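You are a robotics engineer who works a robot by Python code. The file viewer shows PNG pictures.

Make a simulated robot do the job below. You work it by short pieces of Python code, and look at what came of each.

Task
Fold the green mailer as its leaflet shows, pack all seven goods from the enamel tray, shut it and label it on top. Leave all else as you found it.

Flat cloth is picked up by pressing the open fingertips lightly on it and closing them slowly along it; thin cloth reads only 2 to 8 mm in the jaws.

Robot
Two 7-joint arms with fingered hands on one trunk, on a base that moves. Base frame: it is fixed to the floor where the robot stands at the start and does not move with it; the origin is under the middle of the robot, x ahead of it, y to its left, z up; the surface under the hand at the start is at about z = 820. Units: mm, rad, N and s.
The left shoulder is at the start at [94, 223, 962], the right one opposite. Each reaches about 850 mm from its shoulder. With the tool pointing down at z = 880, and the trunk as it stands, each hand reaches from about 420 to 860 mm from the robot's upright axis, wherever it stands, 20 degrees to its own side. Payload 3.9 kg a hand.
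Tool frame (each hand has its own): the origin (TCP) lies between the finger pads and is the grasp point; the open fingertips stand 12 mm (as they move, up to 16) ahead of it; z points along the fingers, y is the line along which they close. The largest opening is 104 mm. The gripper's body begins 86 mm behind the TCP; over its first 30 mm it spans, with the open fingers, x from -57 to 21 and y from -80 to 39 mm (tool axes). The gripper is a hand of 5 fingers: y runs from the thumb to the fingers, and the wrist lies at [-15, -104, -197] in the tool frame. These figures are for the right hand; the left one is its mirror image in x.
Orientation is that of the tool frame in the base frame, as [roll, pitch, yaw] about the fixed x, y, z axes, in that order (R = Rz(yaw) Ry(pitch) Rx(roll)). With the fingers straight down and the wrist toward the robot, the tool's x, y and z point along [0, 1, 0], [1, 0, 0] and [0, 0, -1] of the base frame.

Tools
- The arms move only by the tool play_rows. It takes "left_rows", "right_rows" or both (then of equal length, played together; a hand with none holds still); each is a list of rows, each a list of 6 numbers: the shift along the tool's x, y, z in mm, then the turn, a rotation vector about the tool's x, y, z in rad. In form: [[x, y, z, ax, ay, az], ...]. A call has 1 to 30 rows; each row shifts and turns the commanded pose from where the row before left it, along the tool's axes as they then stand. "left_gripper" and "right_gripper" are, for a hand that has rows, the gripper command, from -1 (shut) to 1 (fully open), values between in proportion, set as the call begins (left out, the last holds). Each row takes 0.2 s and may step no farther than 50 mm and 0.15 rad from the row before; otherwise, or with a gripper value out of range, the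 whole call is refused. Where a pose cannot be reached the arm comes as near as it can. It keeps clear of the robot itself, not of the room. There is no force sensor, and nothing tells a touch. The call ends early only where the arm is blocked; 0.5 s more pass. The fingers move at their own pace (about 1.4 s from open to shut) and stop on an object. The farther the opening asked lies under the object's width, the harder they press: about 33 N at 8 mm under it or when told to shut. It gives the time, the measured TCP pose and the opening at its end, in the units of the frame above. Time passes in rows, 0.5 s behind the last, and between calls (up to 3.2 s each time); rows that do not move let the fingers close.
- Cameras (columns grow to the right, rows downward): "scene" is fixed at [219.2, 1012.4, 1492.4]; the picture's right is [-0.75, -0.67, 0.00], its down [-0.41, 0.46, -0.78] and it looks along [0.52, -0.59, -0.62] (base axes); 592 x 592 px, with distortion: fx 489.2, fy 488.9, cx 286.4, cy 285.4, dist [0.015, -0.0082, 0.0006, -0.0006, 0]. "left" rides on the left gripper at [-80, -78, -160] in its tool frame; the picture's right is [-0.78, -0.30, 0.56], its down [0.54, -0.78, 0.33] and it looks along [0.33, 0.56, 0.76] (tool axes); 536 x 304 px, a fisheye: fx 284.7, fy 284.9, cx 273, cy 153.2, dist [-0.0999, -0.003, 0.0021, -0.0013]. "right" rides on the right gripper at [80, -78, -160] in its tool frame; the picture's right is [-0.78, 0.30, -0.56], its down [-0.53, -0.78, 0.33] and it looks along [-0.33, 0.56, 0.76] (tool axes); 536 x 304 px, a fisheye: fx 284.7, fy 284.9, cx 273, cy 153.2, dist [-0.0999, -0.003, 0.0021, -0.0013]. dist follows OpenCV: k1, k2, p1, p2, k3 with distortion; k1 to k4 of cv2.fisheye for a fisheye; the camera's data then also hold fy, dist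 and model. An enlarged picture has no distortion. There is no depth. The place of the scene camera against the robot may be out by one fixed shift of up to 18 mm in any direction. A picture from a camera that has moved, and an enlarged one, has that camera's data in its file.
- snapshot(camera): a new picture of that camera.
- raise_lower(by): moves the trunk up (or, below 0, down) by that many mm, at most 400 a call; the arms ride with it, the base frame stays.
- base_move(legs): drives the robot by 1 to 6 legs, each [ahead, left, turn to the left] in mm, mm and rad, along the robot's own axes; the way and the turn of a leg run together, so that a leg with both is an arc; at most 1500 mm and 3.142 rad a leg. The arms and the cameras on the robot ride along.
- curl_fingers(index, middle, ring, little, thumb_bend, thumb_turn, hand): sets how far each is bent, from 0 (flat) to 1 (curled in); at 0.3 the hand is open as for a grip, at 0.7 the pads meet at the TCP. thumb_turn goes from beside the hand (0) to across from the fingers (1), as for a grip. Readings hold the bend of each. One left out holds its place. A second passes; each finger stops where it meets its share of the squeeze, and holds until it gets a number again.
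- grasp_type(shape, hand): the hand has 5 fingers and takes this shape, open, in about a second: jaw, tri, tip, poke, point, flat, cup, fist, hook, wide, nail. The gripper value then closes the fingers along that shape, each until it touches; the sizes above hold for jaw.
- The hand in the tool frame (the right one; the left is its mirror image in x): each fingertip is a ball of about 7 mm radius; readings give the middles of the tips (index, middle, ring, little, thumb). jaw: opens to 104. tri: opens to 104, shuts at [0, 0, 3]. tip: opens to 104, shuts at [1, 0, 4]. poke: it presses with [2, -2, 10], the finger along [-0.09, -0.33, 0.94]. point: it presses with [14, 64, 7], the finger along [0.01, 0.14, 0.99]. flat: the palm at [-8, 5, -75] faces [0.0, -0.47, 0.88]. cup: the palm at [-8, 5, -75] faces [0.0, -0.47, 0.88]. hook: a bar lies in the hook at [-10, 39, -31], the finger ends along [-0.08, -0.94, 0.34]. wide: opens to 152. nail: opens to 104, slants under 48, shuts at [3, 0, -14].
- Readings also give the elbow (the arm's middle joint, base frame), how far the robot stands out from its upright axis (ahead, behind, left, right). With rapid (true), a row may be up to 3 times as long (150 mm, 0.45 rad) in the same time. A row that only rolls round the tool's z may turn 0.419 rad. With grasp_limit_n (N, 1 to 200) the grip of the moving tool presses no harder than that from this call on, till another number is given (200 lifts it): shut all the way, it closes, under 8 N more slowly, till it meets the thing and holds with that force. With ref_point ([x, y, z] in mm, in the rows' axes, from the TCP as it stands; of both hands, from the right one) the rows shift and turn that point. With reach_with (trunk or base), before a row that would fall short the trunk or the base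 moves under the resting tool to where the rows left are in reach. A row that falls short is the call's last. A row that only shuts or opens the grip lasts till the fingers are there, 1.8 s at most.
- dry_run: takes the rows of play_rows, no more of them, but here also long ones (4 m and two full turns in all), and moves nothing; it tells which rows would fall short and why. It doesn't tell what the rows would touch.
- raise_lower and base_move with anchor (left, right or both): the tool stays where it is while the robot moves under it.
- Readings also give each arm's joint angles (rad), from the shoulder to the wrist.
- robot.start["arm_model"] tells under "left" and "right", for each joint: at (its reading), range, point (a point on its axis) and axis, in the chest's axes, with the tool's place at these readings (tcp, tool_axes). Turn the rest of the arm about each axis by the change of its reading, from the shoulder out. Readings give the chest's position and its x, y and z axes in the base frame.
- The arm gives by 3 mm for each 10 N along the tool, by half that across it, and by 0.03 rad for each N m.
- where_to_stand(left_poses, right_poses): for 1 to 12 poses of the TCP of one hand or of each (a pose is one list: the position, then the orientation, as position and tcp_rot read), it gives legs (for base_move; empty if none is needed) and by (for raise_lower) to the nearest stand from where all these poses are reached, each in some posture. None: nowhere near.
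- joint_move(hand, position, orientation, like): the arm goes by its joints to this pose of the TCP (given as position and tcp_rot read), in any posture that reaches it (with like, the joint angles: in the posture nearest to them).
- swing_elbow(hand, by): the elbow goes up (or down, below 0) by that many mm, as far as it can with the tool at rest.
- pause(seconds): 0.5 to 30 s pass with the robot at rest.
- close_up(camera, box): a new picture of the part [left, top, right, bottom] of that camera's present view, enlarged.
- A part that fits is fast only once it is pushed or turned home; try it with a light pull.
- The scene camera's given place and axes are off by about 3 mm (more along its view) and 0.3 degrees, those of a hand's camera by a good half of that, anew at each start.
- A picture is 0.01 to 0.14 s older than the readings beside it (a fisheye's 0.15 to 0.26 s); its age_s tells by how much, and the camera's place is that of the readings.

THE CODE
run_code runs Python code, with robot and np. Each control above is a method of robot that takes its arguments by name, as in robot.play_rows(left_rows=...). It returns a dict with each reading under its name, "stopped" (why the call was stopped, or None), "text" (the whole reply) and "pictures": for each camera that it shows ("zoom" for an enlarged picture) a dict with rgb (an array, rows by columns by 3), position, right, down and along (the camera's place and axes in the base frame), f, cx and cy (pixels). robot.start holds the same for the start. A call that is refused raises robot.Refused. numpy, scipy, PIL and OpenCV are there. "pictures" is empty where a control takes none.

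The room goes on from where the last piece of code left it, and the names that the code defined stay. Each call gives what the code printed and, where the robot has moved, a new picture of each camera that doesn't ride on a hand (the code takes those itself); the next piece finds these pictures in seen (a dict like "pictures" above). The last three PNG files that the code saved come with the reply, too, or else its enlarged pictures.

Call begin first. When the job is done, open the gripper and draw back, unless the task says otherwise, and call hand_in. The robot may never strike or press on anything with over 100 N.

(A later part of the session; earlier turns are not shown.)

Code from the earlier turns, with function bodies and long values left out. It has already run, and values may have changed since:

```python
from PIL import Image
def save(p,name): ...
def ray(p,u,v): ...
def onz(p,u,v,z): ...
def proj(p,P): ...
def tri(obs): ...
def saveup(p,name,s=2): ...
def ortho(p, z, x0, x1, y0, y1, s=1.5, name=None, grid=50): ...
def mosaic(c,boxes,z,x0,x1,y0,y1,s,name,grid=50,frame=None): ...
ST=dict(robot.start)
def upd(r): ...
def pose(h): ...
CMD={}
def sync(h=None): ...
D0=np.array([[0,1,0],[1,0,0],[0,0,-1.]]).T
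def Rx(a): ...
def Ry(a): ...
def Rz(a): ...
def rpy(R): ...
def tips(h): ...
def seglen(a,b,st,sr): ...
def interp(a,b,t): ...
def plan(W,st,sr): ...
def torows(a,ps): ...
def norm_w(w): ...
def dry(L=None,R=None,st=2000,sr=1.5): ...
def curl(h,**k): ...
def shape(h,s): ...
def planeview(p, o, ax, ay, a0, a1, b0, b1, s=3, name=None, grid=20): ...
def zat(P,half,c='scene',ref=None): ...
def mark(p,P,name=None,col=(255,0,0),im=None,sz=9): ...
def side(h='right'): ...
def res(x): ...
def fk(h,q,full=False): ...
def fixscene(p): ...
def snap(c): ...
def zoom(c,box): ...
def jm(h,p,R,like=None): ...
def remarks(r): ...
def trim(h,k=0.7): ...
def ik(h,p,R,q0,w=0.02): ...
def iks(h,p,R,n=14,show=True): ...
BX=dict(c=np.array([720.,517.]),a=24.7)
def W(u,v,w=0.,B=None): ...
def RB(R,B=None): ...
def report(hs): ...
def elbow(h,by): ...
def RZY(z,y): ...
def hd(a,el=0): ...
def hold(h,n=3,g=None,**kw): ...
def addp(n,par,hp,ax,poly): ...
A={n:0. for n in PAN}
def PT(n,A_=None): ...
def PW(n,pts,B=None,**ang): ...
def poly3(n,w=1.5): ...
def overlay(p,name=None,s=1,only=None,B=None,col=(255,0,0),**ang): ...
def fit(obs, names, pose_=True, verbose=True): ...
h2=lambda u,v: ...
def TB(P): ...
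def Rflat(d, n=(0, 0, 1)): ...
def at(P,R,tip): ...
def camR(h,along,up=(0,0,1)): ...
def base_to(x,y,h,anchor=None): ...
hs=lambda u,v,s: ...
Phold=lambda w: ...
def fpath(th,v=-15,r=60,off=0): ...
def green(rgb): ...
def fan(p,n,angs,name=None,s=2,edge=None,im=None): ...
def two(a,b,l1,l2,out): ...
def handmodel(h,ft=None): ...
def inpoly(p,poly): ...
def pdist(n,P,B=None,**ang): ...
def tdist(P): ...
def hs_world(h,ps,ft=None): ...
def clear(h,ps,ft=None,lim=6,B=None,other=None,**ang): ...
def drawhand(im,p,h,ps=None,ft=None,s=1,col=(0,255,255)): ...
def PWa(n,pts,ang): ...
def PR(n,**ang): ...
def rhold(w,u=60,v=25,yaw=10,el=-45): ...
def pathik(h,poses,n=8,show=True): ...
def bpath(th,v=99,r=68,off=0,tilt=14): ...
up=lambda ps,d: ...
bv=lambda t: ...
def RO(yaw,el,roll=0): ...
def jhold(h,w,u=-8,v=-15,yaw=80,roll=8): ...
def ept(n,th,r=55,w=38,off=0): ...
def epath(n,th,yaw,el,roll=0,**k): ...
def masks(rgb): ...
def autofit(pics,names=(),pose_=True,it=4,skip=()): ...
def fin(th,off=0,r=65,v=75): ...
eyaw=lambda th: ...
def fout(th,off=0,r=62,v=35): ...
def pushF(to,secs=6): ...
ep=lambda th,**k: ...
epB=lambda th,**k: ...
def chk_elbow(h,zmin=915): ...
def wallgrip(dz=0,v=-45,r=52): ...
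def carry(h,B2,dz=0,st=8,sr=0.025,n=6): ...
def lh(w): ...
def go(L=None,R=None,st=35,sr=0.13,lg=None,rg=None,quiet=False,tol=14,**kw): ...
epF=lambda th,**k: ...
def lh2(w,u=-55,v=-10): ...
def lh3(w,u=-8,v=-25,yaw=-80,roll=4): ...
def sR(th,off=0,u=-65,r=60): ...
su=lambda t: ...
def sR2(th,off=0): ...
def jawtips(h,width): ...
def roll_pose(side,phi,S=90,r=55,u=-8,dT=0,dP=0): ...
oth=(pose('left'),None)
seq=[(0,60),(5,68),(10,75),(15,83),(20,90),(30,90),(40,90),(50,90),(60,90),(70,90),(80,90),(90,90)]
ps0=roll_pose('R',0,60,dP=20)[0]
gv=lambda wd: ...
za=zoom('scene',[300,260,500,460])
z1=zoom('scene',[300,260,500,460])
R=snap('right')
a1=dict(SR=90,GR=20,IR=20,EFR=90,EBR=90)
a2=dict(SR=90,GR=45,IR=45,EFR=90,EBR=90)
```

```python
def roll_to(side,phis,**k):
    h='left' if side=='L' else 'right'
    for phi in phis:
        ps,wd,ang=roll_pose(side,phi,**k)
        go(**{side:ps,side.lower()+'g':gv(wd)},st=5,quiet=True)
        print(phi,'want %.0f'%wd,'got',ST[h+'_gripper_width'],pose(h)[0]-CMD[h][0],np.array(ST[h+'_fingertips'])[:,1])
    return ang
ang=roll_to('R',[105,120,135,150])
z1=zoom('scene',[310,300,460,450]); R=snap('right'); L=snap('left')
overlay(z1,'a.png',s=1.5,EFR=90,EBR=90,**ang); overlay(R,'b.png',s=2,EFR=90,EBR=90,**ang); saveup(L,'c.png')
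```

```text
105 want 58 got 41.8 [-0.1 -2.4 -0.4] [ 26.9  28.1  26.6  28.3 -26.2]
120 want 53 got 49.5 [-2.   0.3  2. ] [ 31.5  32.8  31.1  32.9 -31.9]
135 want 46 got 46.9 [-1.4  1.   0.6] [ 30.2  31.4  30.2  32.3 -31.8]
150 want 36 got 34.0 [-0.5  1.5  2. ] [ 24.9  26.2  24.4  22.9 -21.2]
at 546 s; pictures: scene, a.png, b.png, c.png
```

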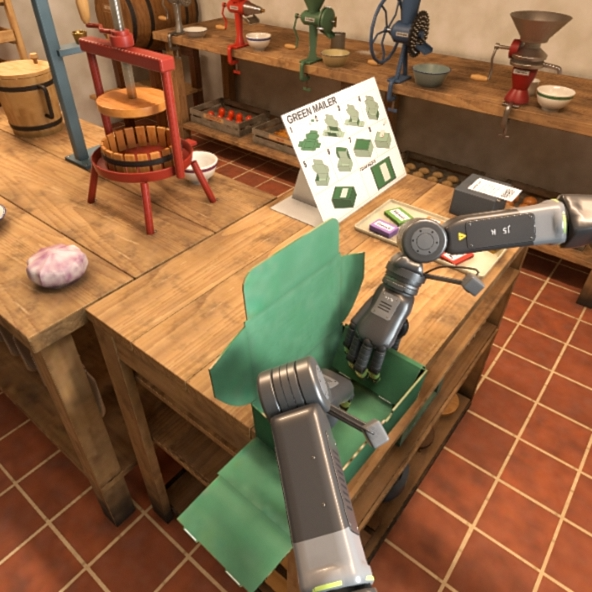

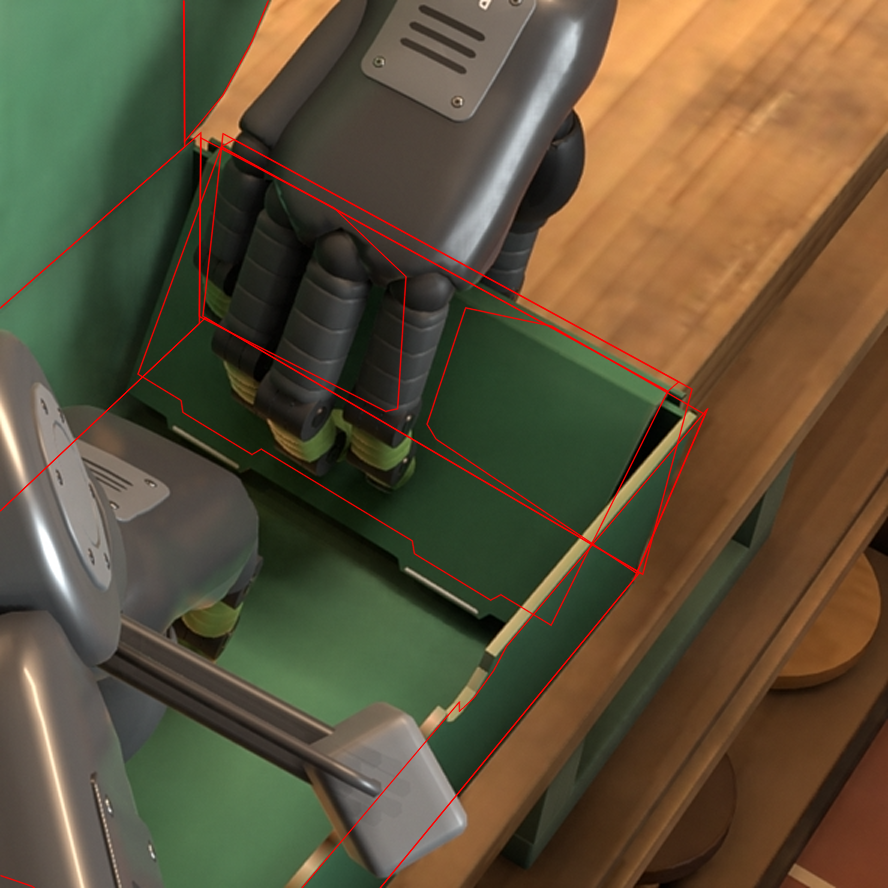

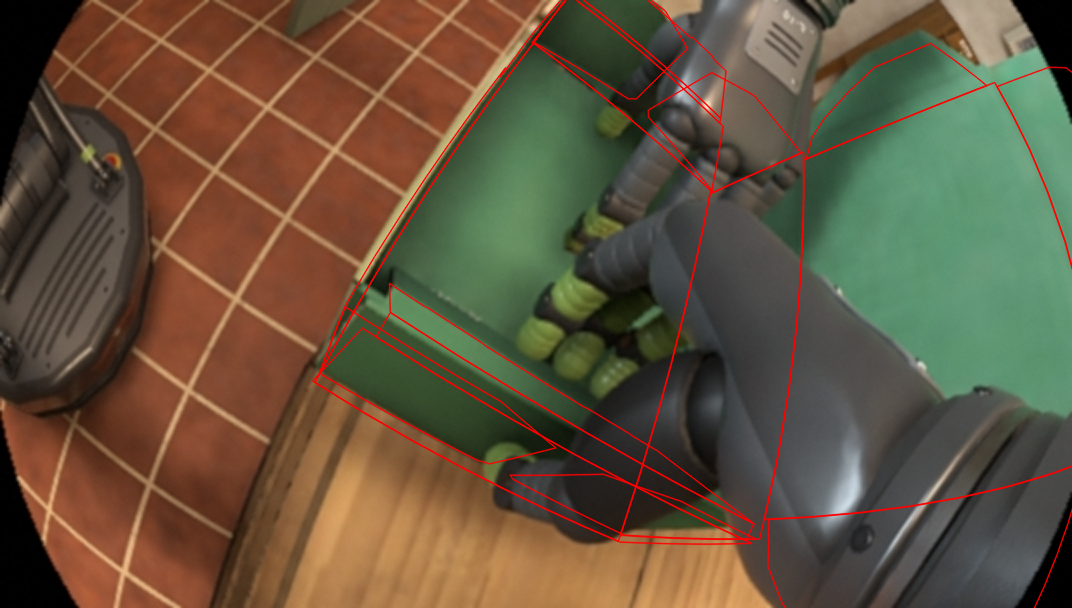

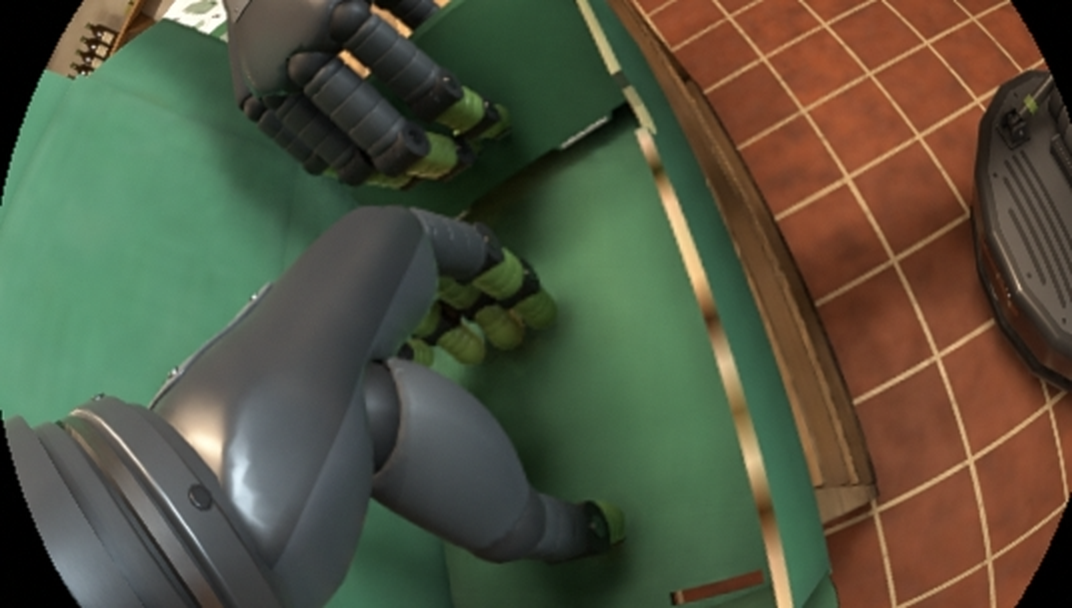

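```python
A.update(SR=90.,GR=80.,IR=70.,EFR=90.,EBR=90.)
z2=zoom('scene',[150,210,530,590]); autofit([z2],['K','Lid'])
z3=zoom('scene',[385,345,435,395]); overlay(z3,'a.png',s=1.3)
z4=zat(PW('GR',(-70,-200,1.5)),28,'right',R); overlay(z4,'b.png',s=1.3)
z5=zoom('scene',[325,310,375,360]); overlay(z5,'c.png',s=1.3)
```

```text
fit c [481.  573.7] a 0.7 {'K': 85.1, 'Lid': 0.2} med res 0.8 298
at 546 s; pictures: a.png, b.png, c.png
```

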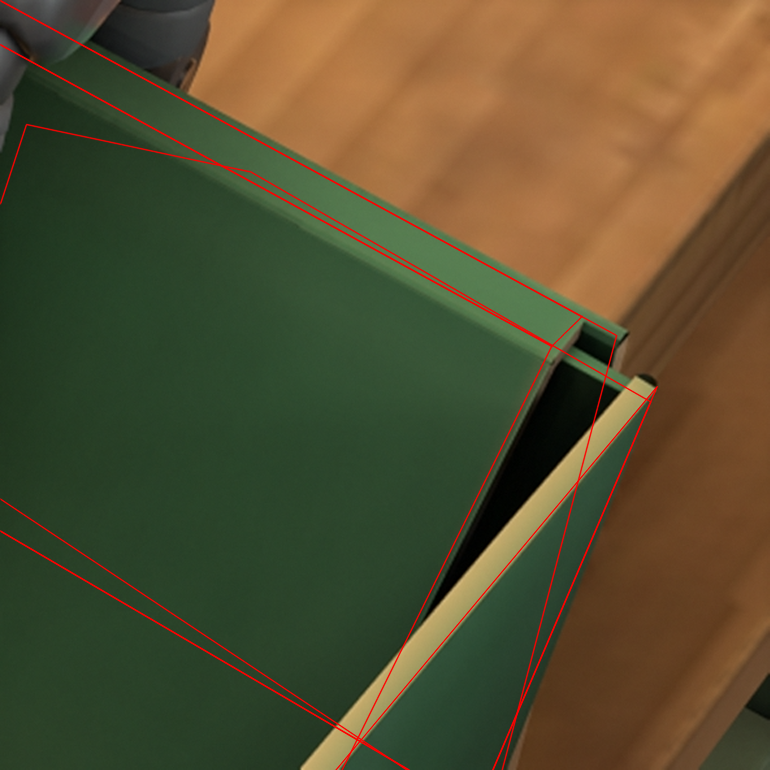

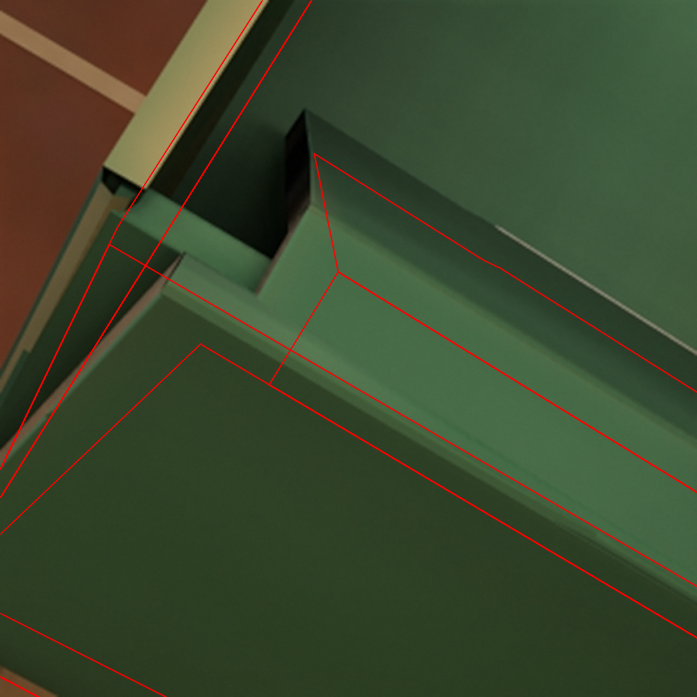

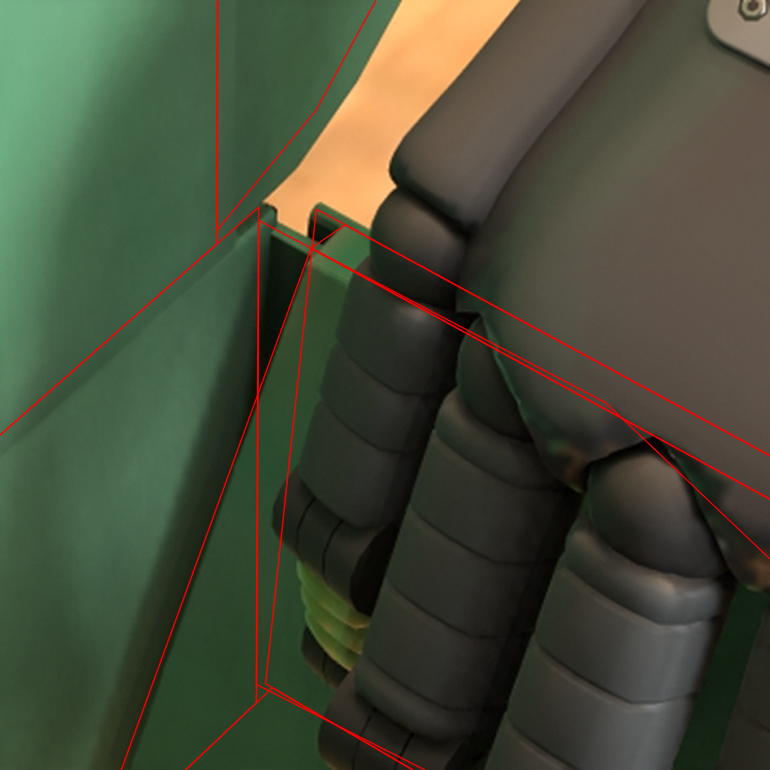

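```python
ang=roll_to('R',[156,165,173,180])
hold('right',3); print(ST['right_gripper_width'])
A.update(SR=90.,GR=90.,IR=90.)
z1=zoom('scene',[320,320,440,440]); overlay(z1,'a.png',s=1.5); save(z1,'b.png')
L=snap('left'); saveup(L,'c.png')
```

```text
156 want 32 got 29.0 [-1.6  1.4  2.1] [ 20.5  21.9  23.   19.8 -21.4]
165 want 24 got 24.3 [-1.1 -0.1  3.2] [ 17.9  18.2  19.1  16.6 -17. ]
173 want 17 got 22.0 [-0.7  2.3  6.8] [ 17.9  18.2  17.   15.3 -15.1]
180 want 10 got 19.6 [-1.4  1.3  8.1] [ 14.4  15.3  14.7  15.3 -10.6]
14.5
at 551 s; pictures: scene, a.png, b.png, c.png
```

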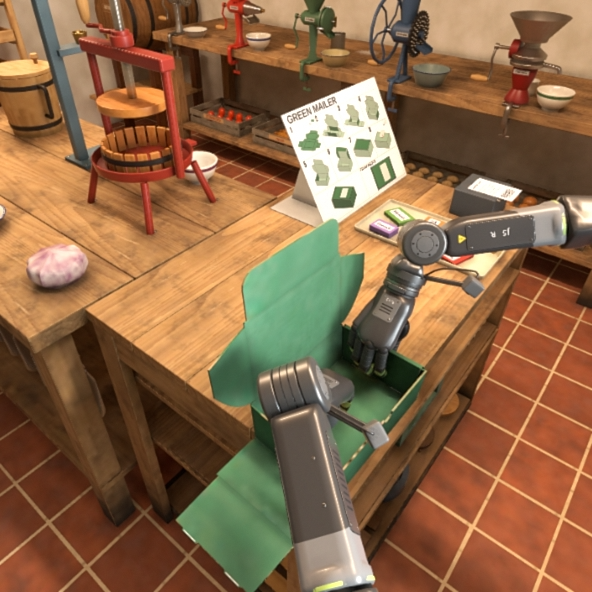

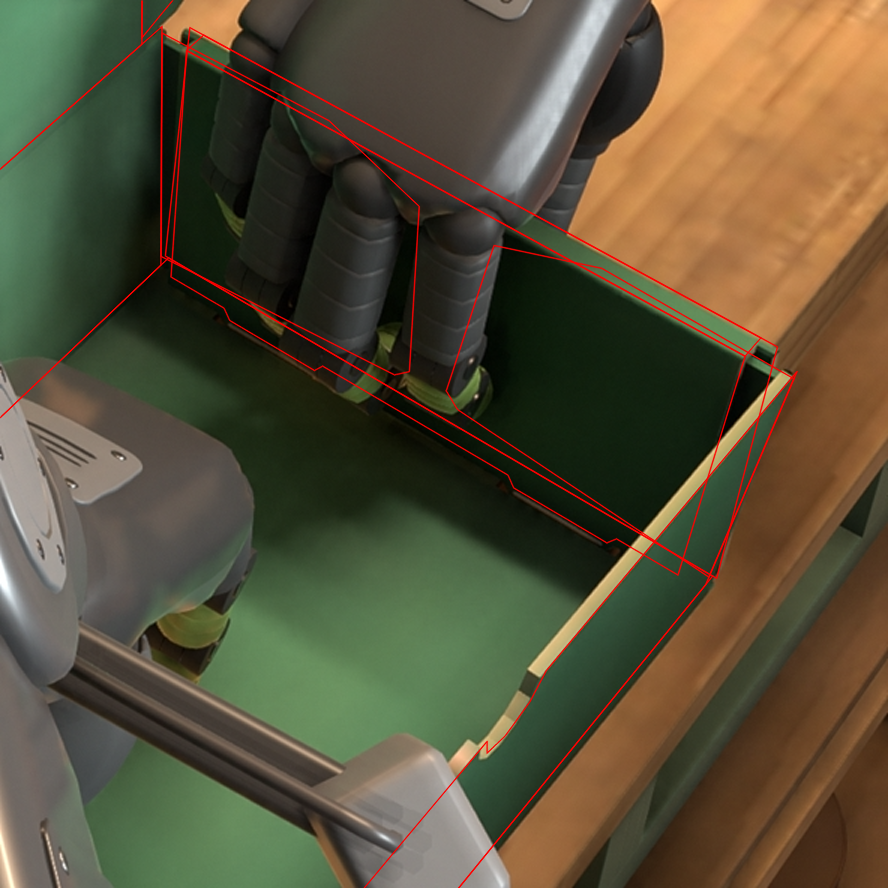

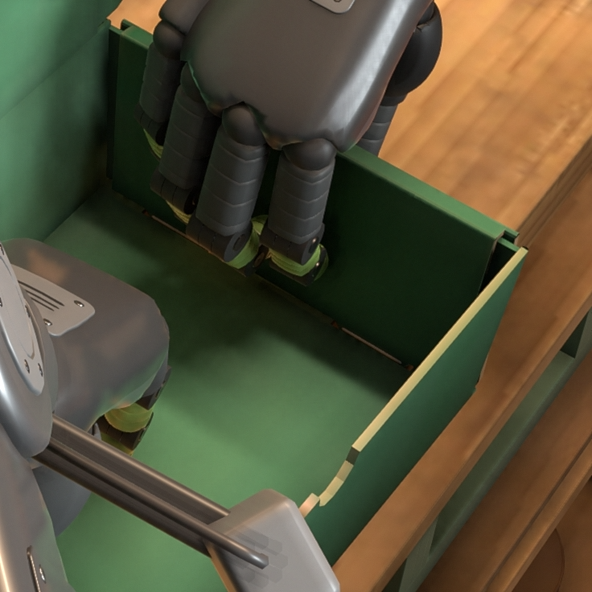

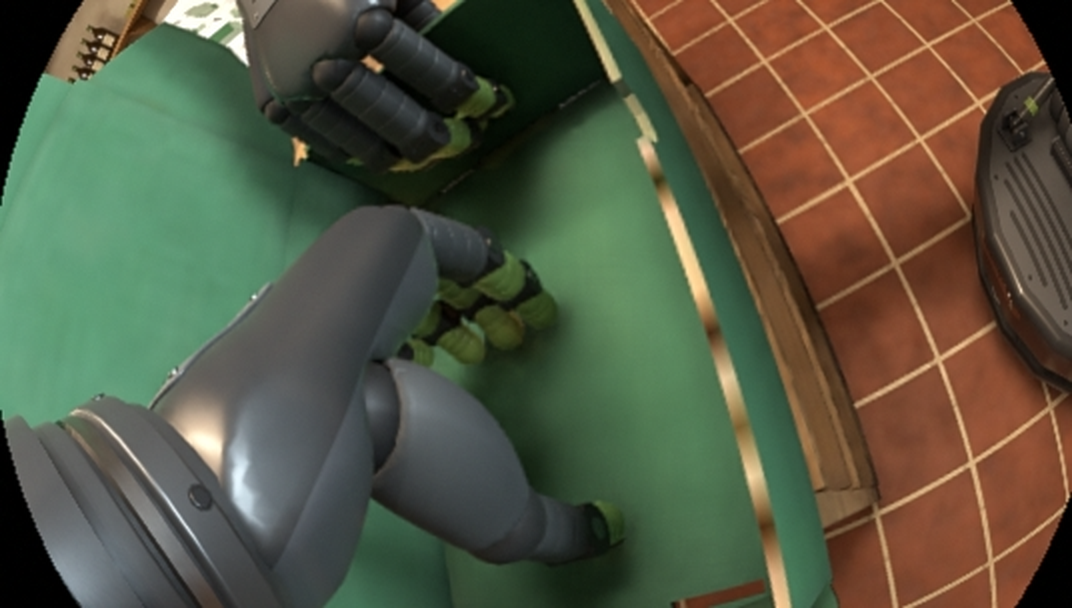

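```python
za=zoom('scene',[355,375,405,415])
go(R=up(CMD['right'],[0,0,5]),st=3,rg=-1); hold('right',5); report(['right']); print(ST['right_fingertips'])
zb=zoom('scene',[355,375,405,415])
Image.fromarray(np.hstack([za['rgb'],zb['rgb']])).save('a.png')
L=snap('left'); z=zat(W(-40,-110,3),30,'left',L); save(z,'b.png')
```

```text
right at [472.6 460.8 856.2] err [-1.8  1.6  2.2] rot 0.003 w 10.8 elb [ 249.  197. 1108.] q [2.17, 0.21, -2.09, 1.06, -0.56, 1.07, 2.1]
right at [473.1 461.  856.1] err [-1.3  1.8  2.1] rot 0.006 w 10.7 elb [ 248.  194. 1111.] q [2.17, 0.21, -2.09, 1.06, -0.56, 1.07, 2.1]
[[6.2, 10.1, 3.4], [-10.8, 10.5, 1.9], [-26.7, 12.1, -1.1], [-42.1, 10.6, -11.5], [-0.3, -7.8, 1.3]]
at 553 s; pictures: scene, a.png, b.png
```

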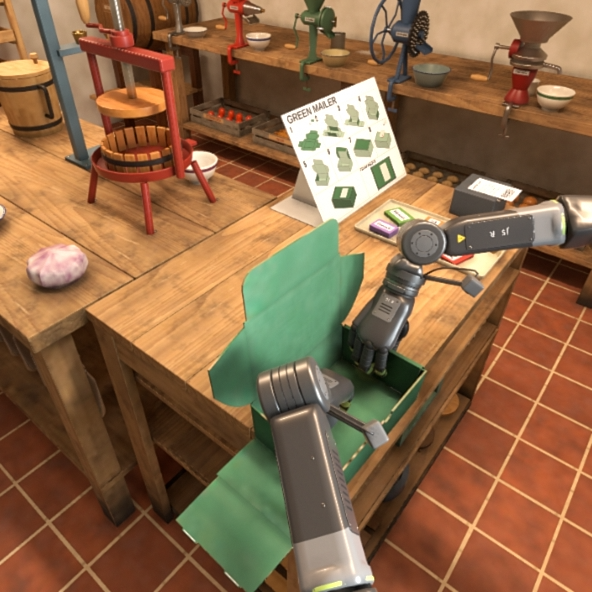

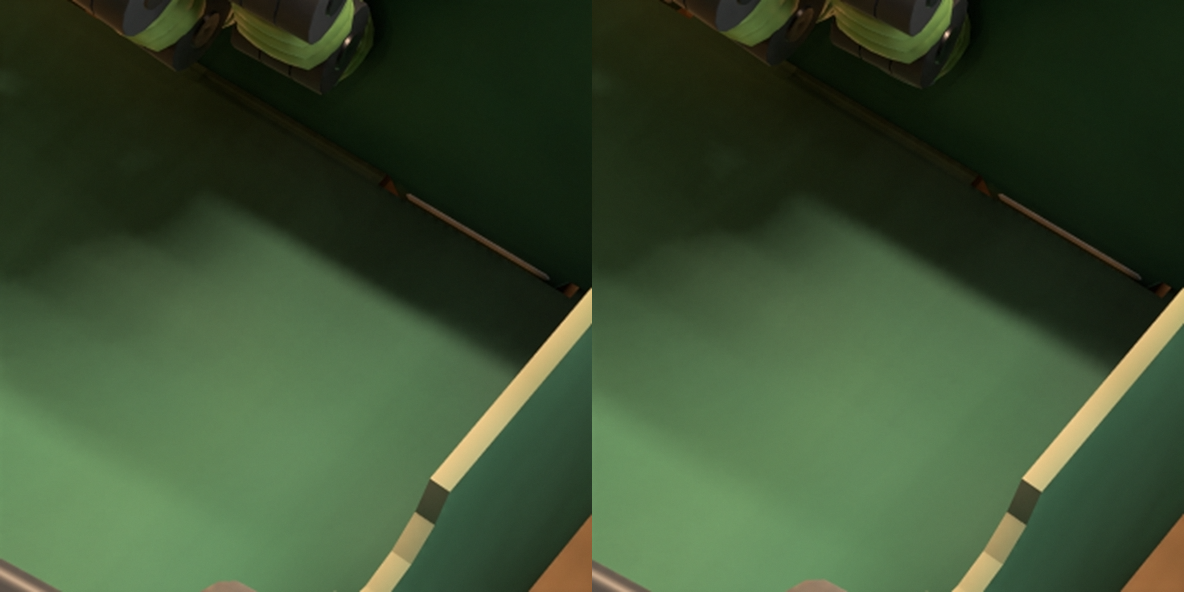

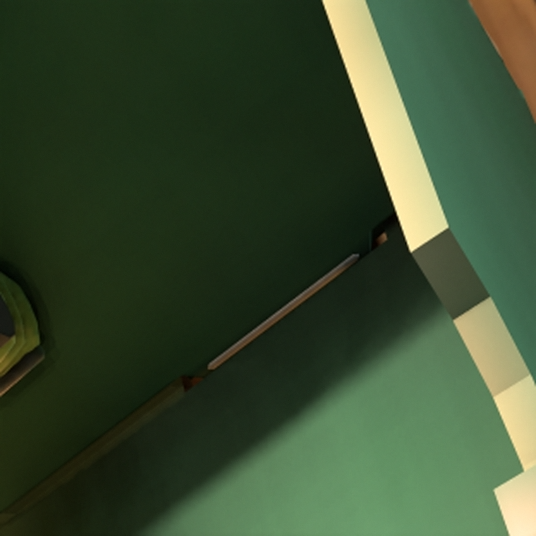

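```python
upd(robot.pause(seconds=3))
hold('right',5,gv(50))
go(R=up(CMD['right'],[0,0,100]),st=15)
go(R=up(CMD['right'],[-60,-120,40]))
upd(robot.pause(seconds=2))
z1=zoom('scene',[320,310,440,430]); overlay(z1,'a.png',s=1.5)
zb=zoom('scene',[335,355,405,425]); save(zb,'b.png')
```

```text
right at [472.5 459.7 953.5] err [-1.9  0.5 -0.5] rot 0.005 w 50.5 elb [ 234.  211. 1141.] q [2.28, 0.17, -2.03, 0.91, -0.52, 1.27, 2.13]
right at [413.3 340.2 995.5] err [-1.1  1.   1.5] rot 0.006 w 50.5 elb [ 169.   94. 1182.] q [2.48, 0.55, -2.08, 1.31, -0.54, 1.3, 2.13]
at 565 s; pictures: scene, a.png, b.png
```

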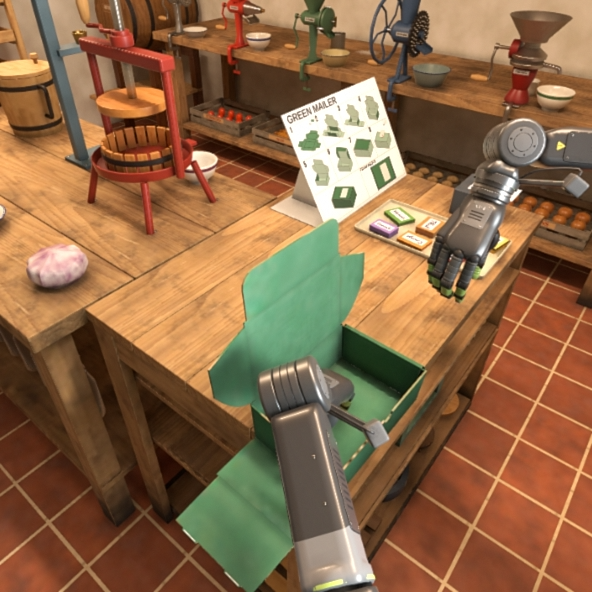

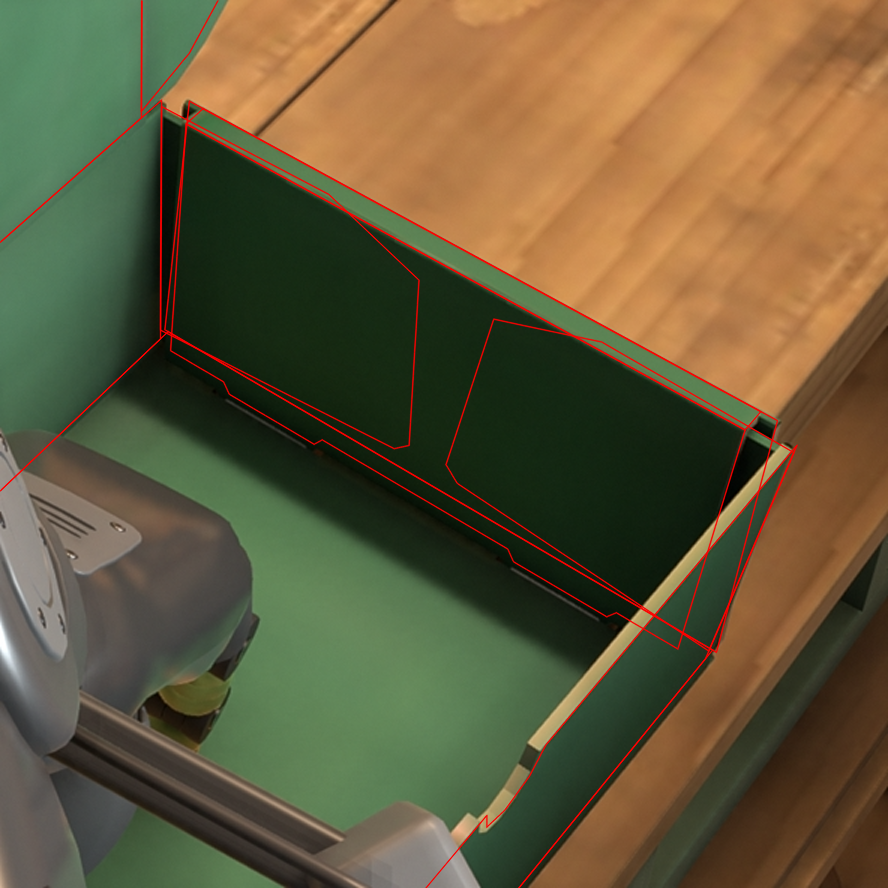

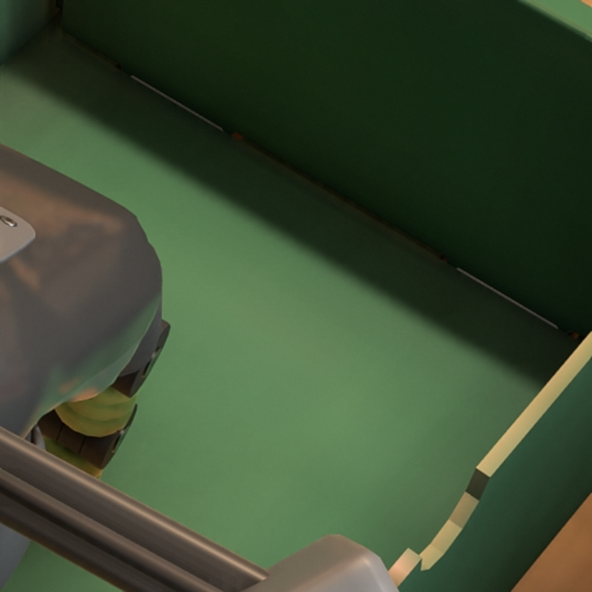

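```python
go(L=lh3(24,v=42,u=-5),st=8)
go(L=lh3(24,v=-40,u=-10,yaw=-90,roll=0),st=15)
print(clear('left',CMD['left'],lim=25))
go(L=lh3(24,v=-72,u=-10,yaw=-90,roll=0),st=6)
go(L=[lh3(24,v=-50,u=-10,yaw=-90,roll=0),lh3(140,v=-30,u=-20,yaw=-90,roll=0)],st=20)
go(L=((350,800,1000),Rz(-70)@D0))
BX['c']=W(0,-25)[:2]
z2=zoom('scene',[150,210,530,590]); autofit([z2],['K','Lid']); overlay(z2,'a.png',s=1.6); print(TB(W(0,118)))
base_to(-130,645,0.0); print(pose('right')[0])
```

```text
left at [475.4 614.6 845.6] err [-0.1 -1.   1.6] rot 0.005 w 68.8 elb [207. 876. 964.] q [1.62, 0.66, -1.14, 1.35, 1.76, -1.32, -0.77]
left at [471.8 531.9 844.5] err [ 0.3 -1.7  0.5] rot 0.004 w 68.8 elb [248. 812. 974.] q [1.66, 0.43, -1.18, 1.18, 1.8, -1.39, -0.85]
base:idxT 10, base:thT 11, base:midT 11, base:ringT 14, base:idx2 20, base:mid2 23, base:th2 23, EBR:mid1 8, EBR:mid2 8, EBR:ring2 12, EBR:ring1 12, EBR:litT 22, EBR:ringT 23, EBR:lit2 24, EBR:midT 25, EFR:mid1 9, EFR:mid2 9, EFR:idx2 24, EFR:idxT 24, SR:mid1 9, SR:mid2 9, SR:ring2 15, SR:ring1 15, GR:mid1 8, GR:mid2 10, GR:ring1 14, GR:ring2 14, IR:mid1 2, IR:mid2 2, IR:ring2 8, IR:ring1 8, IR:litT 19, IR:ringT 20, IR:lit2 20, IR:idx2 20, IR:idxT 20, IR:midT 21, IR:idx1 22, table:idxT 13, table:thT 14, table:midT 14, table:ringT 17, table:idx2 23
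left at [472.6 501.9 843.6] err [ 0.7  0.3 -0.4] rot 0.004 w 69.0 elb [254. 791. 974.] q [1.67, 0.36, -1.18, 1.15, 1.78, -1.37, -0.81]
left at [464.2 543.1 960.6] err [ 2.8 -0.3  0.6] rot 0.004 w 69.5 elb [ 248.  805. 1028.] q [1.85, 0.4, -1.1, 1.11, 1.86, -1.58, -0.77]
left at [ 351.1  799.6 1002.7] err [ 1.1 -0.4  2.7] rot 0.005 w 69.5 elb [  94.  980. 1022.] q [1.8, 1.13, -0.94, 1.55, 2.0, -1.7, -0.63]
fit c [479.5 543.1] a 2.3 {'K': 85.6, 'Lid': -0.4} med res 0.7 305
[ 54.  -21.2]
[] None [-135.4, 647.9, 0.004]
[415.7 517.7 995.1]
at 578 s; pictures: scene, a.png
```

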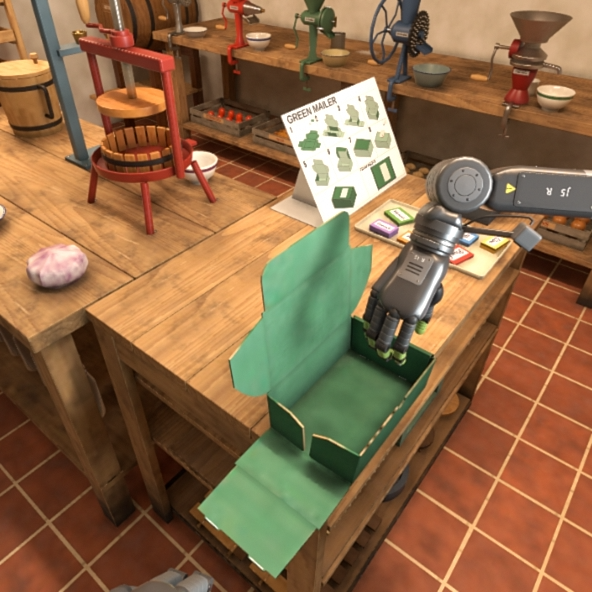

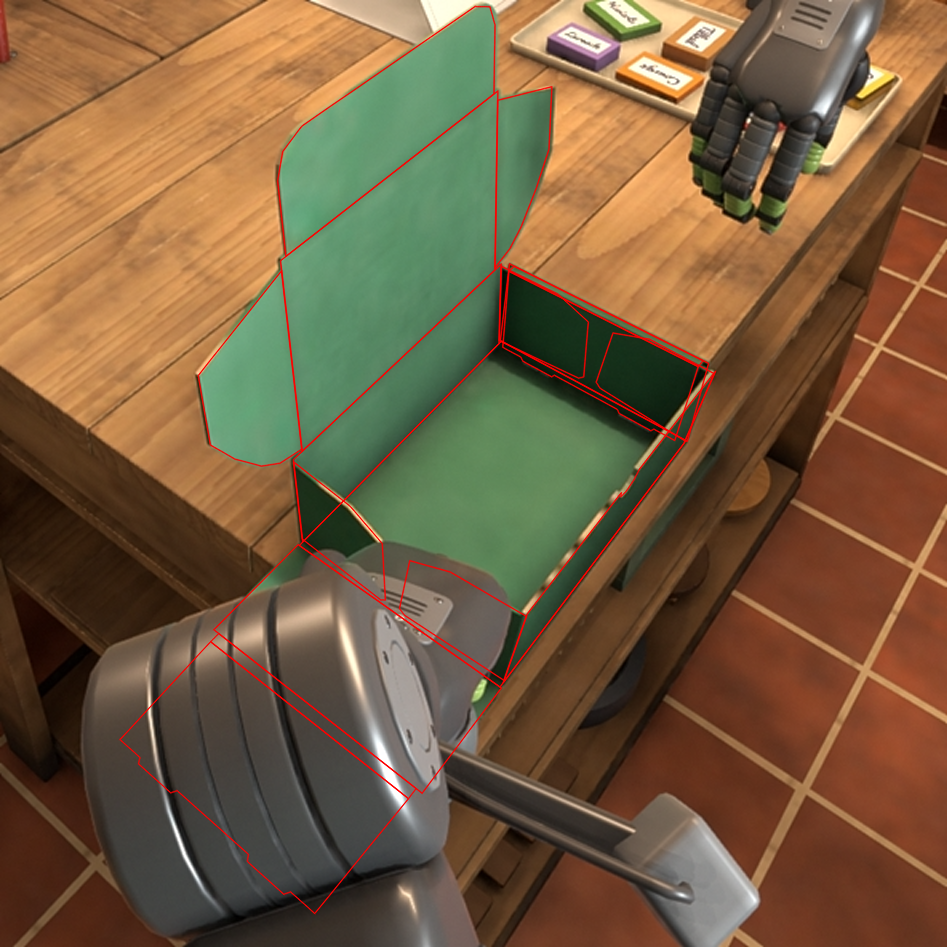

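```python
def rh3(w,u=-8,v=-42,yaw=80,roll=4): return (W(u,v,w),RB(Ry(-roll)@Rz(yaw)@D0))
go(R=rh3(150),rg=0.35); go(R=rh3(25)); trim('right'); go(R=rh3(6),st=5)
z2=zoom('scene',[150,210,530,590]); autofit([z2],['K','Lid'])
def roll_pose(side,phi,S=90,r=55,u=-8,dT=0,dP=0):
    s=1 if side=='L' else -1; ang={'S'+side:S,'G'+side:phi/2,'I'+side:phi/2}
    Rr,t=PT('I'+side,{**A,**ang}); P=Rr@np.array([0,s*(203+r),-7-dP])+t; P=np.array([s*P[1],P[2]])
    if phi<55:
        tt=np.radians(np.interp(phi,[0,55],[50,42])+np.interp(S,[0,70],[48,0])); T=P+79*np.array([np.cos(tt),-np.sin(tt)])
    else:
        T=np.array([127.+dT,np.interp(phi,[55,90,120,150,180],[66,60,54,43,32])])
    D=np.linalg.norm(P-T); y2=(P-T)/D; z2=np.array([-y2[1],y2[0]])
    M=(P+T)/2-3.3*z2
    R=RB(RZY((0,s*z2[0],z2[1]),(0,s*y2[0],y2[1])))
    return (W(u,s*M[0],M[1]),R),D-14.5,ang
oth=(pose('right'),None)
seq=[(0,0),(2,6),(5,12),(8,20),(10,30),(10,40),(10,50),(10,60),(10,70),(12,78),(15,85),(20,90),(30,90),(40,90),(50,90),(60,90),(70,90),(80,90),(90,90)]
for phi,S in seq[::3]+[(120,90),(150,90),(180,90)]:
    ps,wd,ang=roll_pose('L',phi,S); print(phi,S,'%.0f'%wd,ps[0],clear('left',ps,jawtips('left',wd),lim=2,other=oth,EFL=90,EBL=90,**ang))
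ps0=roll_pose('L',0,0,dP=20,r=120)[0]
pathik('left',[ps0]+[roll_pose('L',*x)[0] for x in [(0,0),(10,40),(20,90),(60,90),(120,90),(180,90)]]); print(ST['left_joint angles'],pose('left')[0])
```

```text
right at [473.8 499.7 970.1] err [ 0.6 -1.1  0.1] rot 0.005 w 68.1 elb [ 183.  257. 1154.] q [2.36, 0.58, -2.08, 1.2, -0.56, 1.16, 2.08]
right at [472.  503.3 847.1] err [-1.2  2.5  2.1] rot 0.006 w 68.1 elb [ 200.  246. 1100.] q [2.17, 0.62, -2.11, 1.34, -0.63, 0.92, 2.02]
right at [474.5 502.7 832.9] err [1.3 1.9 6.9] rot 0.006 w 70.0 elb [ 202.  249. 1098.] q [2.15, 0.62, -2.11, 1.32, -0.64, 0.91, 2.0]
fit c [479.2 543.9] a 2.3 {'K': 85.3, 'Lid': -0.0} med res 0.8 350
0 0 64 [460.9 799.1 773.4] IL:mid2 -6, IL:ring2 -4, IL:idx2 -0, IL:ringT -0, IL:midT 0, IL:idxT 0
8 20 65 [460.8 801.6 830.5] IL:mid2 -2, IL:midT -0, IL:idxT 0, IL:ring2 0, IL:ringT 0
10 50 64 [462.  771.7 896.9] IL:midT -0, IL:idxT 0, IL:ringT 1, IL:mid2 1
12 78 64 [464.3 715.6 932.5] IL:midT -0, IL:idxT 0, IL:ringT 2
30 90 65 [466.2 669.5 932.2] IL:midT -1, IL:idxT -0
60 90 64 [467.2 644.9 915.1] SL:thT 1, IL:midT -1, IL:idxT -0
90 90 62 [467.5 637.4 899.5] SL:thT 1, IL:midT -1, IL:idxT -0
120 90 53 [467.5 637.5 881.7] SL:thT 1, IL:midT -1, IL:idxT -0
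150 90 36 [467.2 644.8 863.7] SL:thT 1, SL:th2 2, IL:midT -1, IL:idxT -0, HAND mid1-mid1 24
180 90 11 [466.6 657.3 851.4] SL:th2 0, SL:thT 1, SL:th1 1, GL:th1 2, IL:midT -0, IL:idxT -0, IL:ringT 2
[1.794, 1.127, -0.939, 1.545, 2.004, -1.702, -0.632] [ 348.9  977.9 1001.8]
at 581 s; pictures: scene, 466_zoom.png
```

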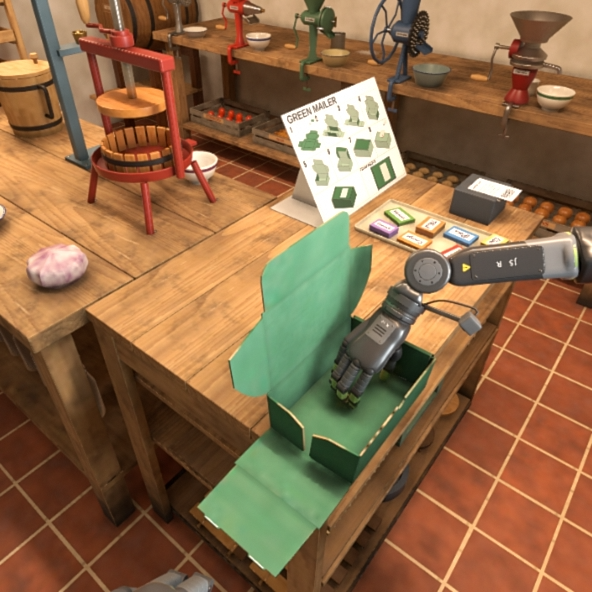

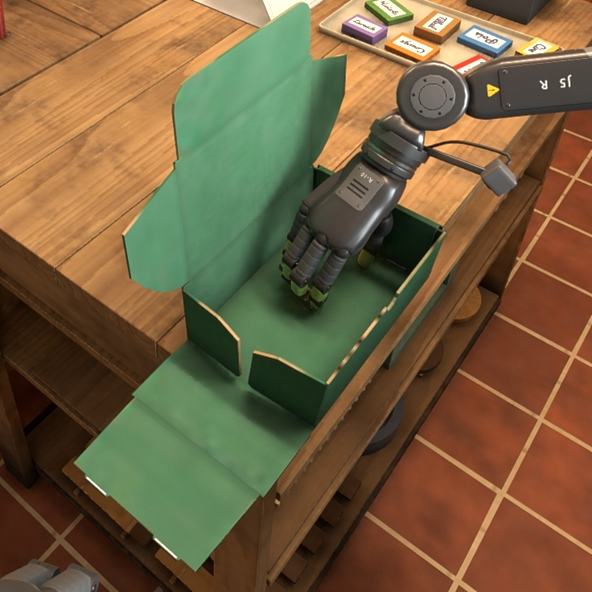

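```python
def rollL(phi,S,**k):
    ps,wd,ang=roll_pose('L',phi,S,**k); tip=jawtips('left',wd)[1]; P=ps[0]+ps[1]@tip
    R=Rz(np.interp(S,[0,25,70],[45,35,0]))@ps[1]
    return (P-R@tip,R)
ps0=rollL(0,0,dP=22,r=110)
lp=[ps0,rollL(0,0,dP=22)]+[rollL(*x) for x in [(0,0),(8,20),(10,40),(10,60),(20,90),(60,90),(120,90),(180,90)]]
pathik('left',lp)
for phi,S in seq[:10:2]:
    ps,wd,ang=roll_pose('L',phi,S); print(phi,S,clear('left',rollL(phi,S),jawtips('left',wd),lim=2,other=oth,EFL=90,EBL=90,**ang))
way=[((330,960,900),Rz(-50)@Ry(-50)@D0),up(ps0,[-30,40,0]),ps0]
for i in range(2):
    for t in(0,.33,.66,1): print(clear('left',interp(way[i],way[i+1],t),lim=15),end='|')
r=dry(L=way+lp[1:])
```

```text
True 0.58 [0.54, 0.26, -0.07, 1.0, -0.3, 1.28, 0.84] [1.97, 0.17, -1.71, 1.0, -1.13, 1.31, 2.4] [ 54.  950.4 714.6] [ 258.1  906.3 1065. ]
True 0.58 [0.54, 0.26, -0.08, 1.0, -0.29, 1.28, 0.84] [1.97, 0.17, -1.71, 1.0, -1.13, 1.31, 2.4] [ 54.  951.3 714.9] [ 258.1  906.3 1065. ]
True 0.58 [0.86, 0.65, -1.22, 1.0, 0.8, 1.41, 0.32] [1.97, 0.17, -1.71, 1.0, -1.13, 1.31, 2.39] [ 104.1 1052.5  796. ] [ 258.   906.3 1065.4]
False 0.00 [0.76, 0.61, -0.98, 1.0, -2.53, -1.35, -2.75] [2.33, 0.17, -2.57, 1.25, -2.86, -0.78, -1.59] [  88.7 1043.   777.3] [ 223.8  914.4 1162.3]
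False 0.00 [0.79, 0.62, -1.04, 1.0, -2.48, -1.37, -2.77] [2.33, 0.17, -2.57, 1.25, -2.86, -0.78, -1.59] [  92.5 1045.9  782.1] [ 223.8  914.4 1162.3]
0 0 IL:mid2 -8, IL:ring2 -3, IL:mid1 -2, IL:idx2 -0, IL:ringT -0, IL:idx1 -0, IL:midT 0, IL:idxT 0
5 12 IL:mid2 -6, IL:idxT -3, IL:idx2 -3, IL:idx1 -1, IL:midT 0, IL:ring2 1
10 30 IL:idxT -6, IL:idx2 -4, IL:mid2 -2, IL:midT -0
10 50 IL:idxT -4, IL:midT -0, IL:idx2 -0, IL:mid2 1
10 70 IL:midT -0, IL:idxT 0, IL:ringT 1
||||||||every row is in reach
left fingertips at the last pose, as now bent (base frame): [[463.0, 619.0, 834.0], [480.0, 619.0, 835.0], [497.0, 618.0, 838.0], [513.0, 614.0, 850.0], [466.0, 700.0, 860.0]]
at 581 s; pictures: scene
```

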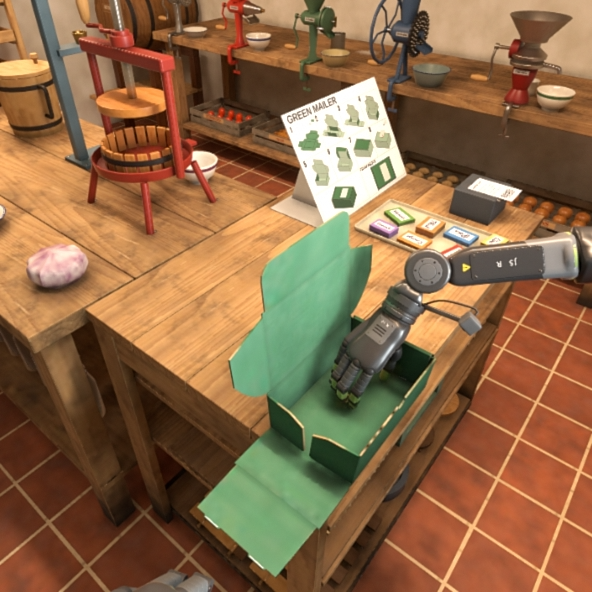

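```python
go(L=way,lg=gv(64.5)); trim('left')
go(L=rollL(0,0,dP=22),st=15); trim('left')
go(L=[rollL(*x) for x in seq[:12]],st=8); report(['right'])
upd(robot.pause(seconds=3))
a1=dict(SL=90,GL=10,IL=10,EFL=90,EBL=90)
z2=zoom('scene',[170,210,530,570]); overlay(z2,'a.png',s=1.6,**a1)
L=snap('left'); overlay(L,'b.png',s=2,**a1); R=snap('right'); overlay(R,'c.png',s=2,**a1);
```

```text
left at [461.2 849.5 752.3] err [-2.1  2.6  0.9] rot 0.002 w 64.2 elb [ 66. 878. 708.] q [0.57, 0.0, 0.43, 1.03, 2.3, -1.42, -2.05]
left at [467.7 789.8 750.3] err [ 2.2 -2.2 -1.1] rot 0.002 w 64.2 elb [ 62. 864. 704.] q [0.55, -0.03, 0.25, 1.05, 2.4, -1.32, -2.17]
left at [466.1 679.9 933.2] err [ 0.3  1.2 -1.1] rot 0.009 w 64.4 elb [210. 979. 865.] q [1.25, 0.37, -0.51, 1.25, 2.0, -1.27, -1.03]
right at [474.  499.1 835.1] err [ 0.8 -1.7  9.1] rot 0.008 w 70.6 elb [ 202.  249. 1101.] q [2.17, 0.62, -2.15, 1.33, -0.61, 0.89, 1.99]
at 600 s; pictures: scene, a.png, b.png, c.png
```

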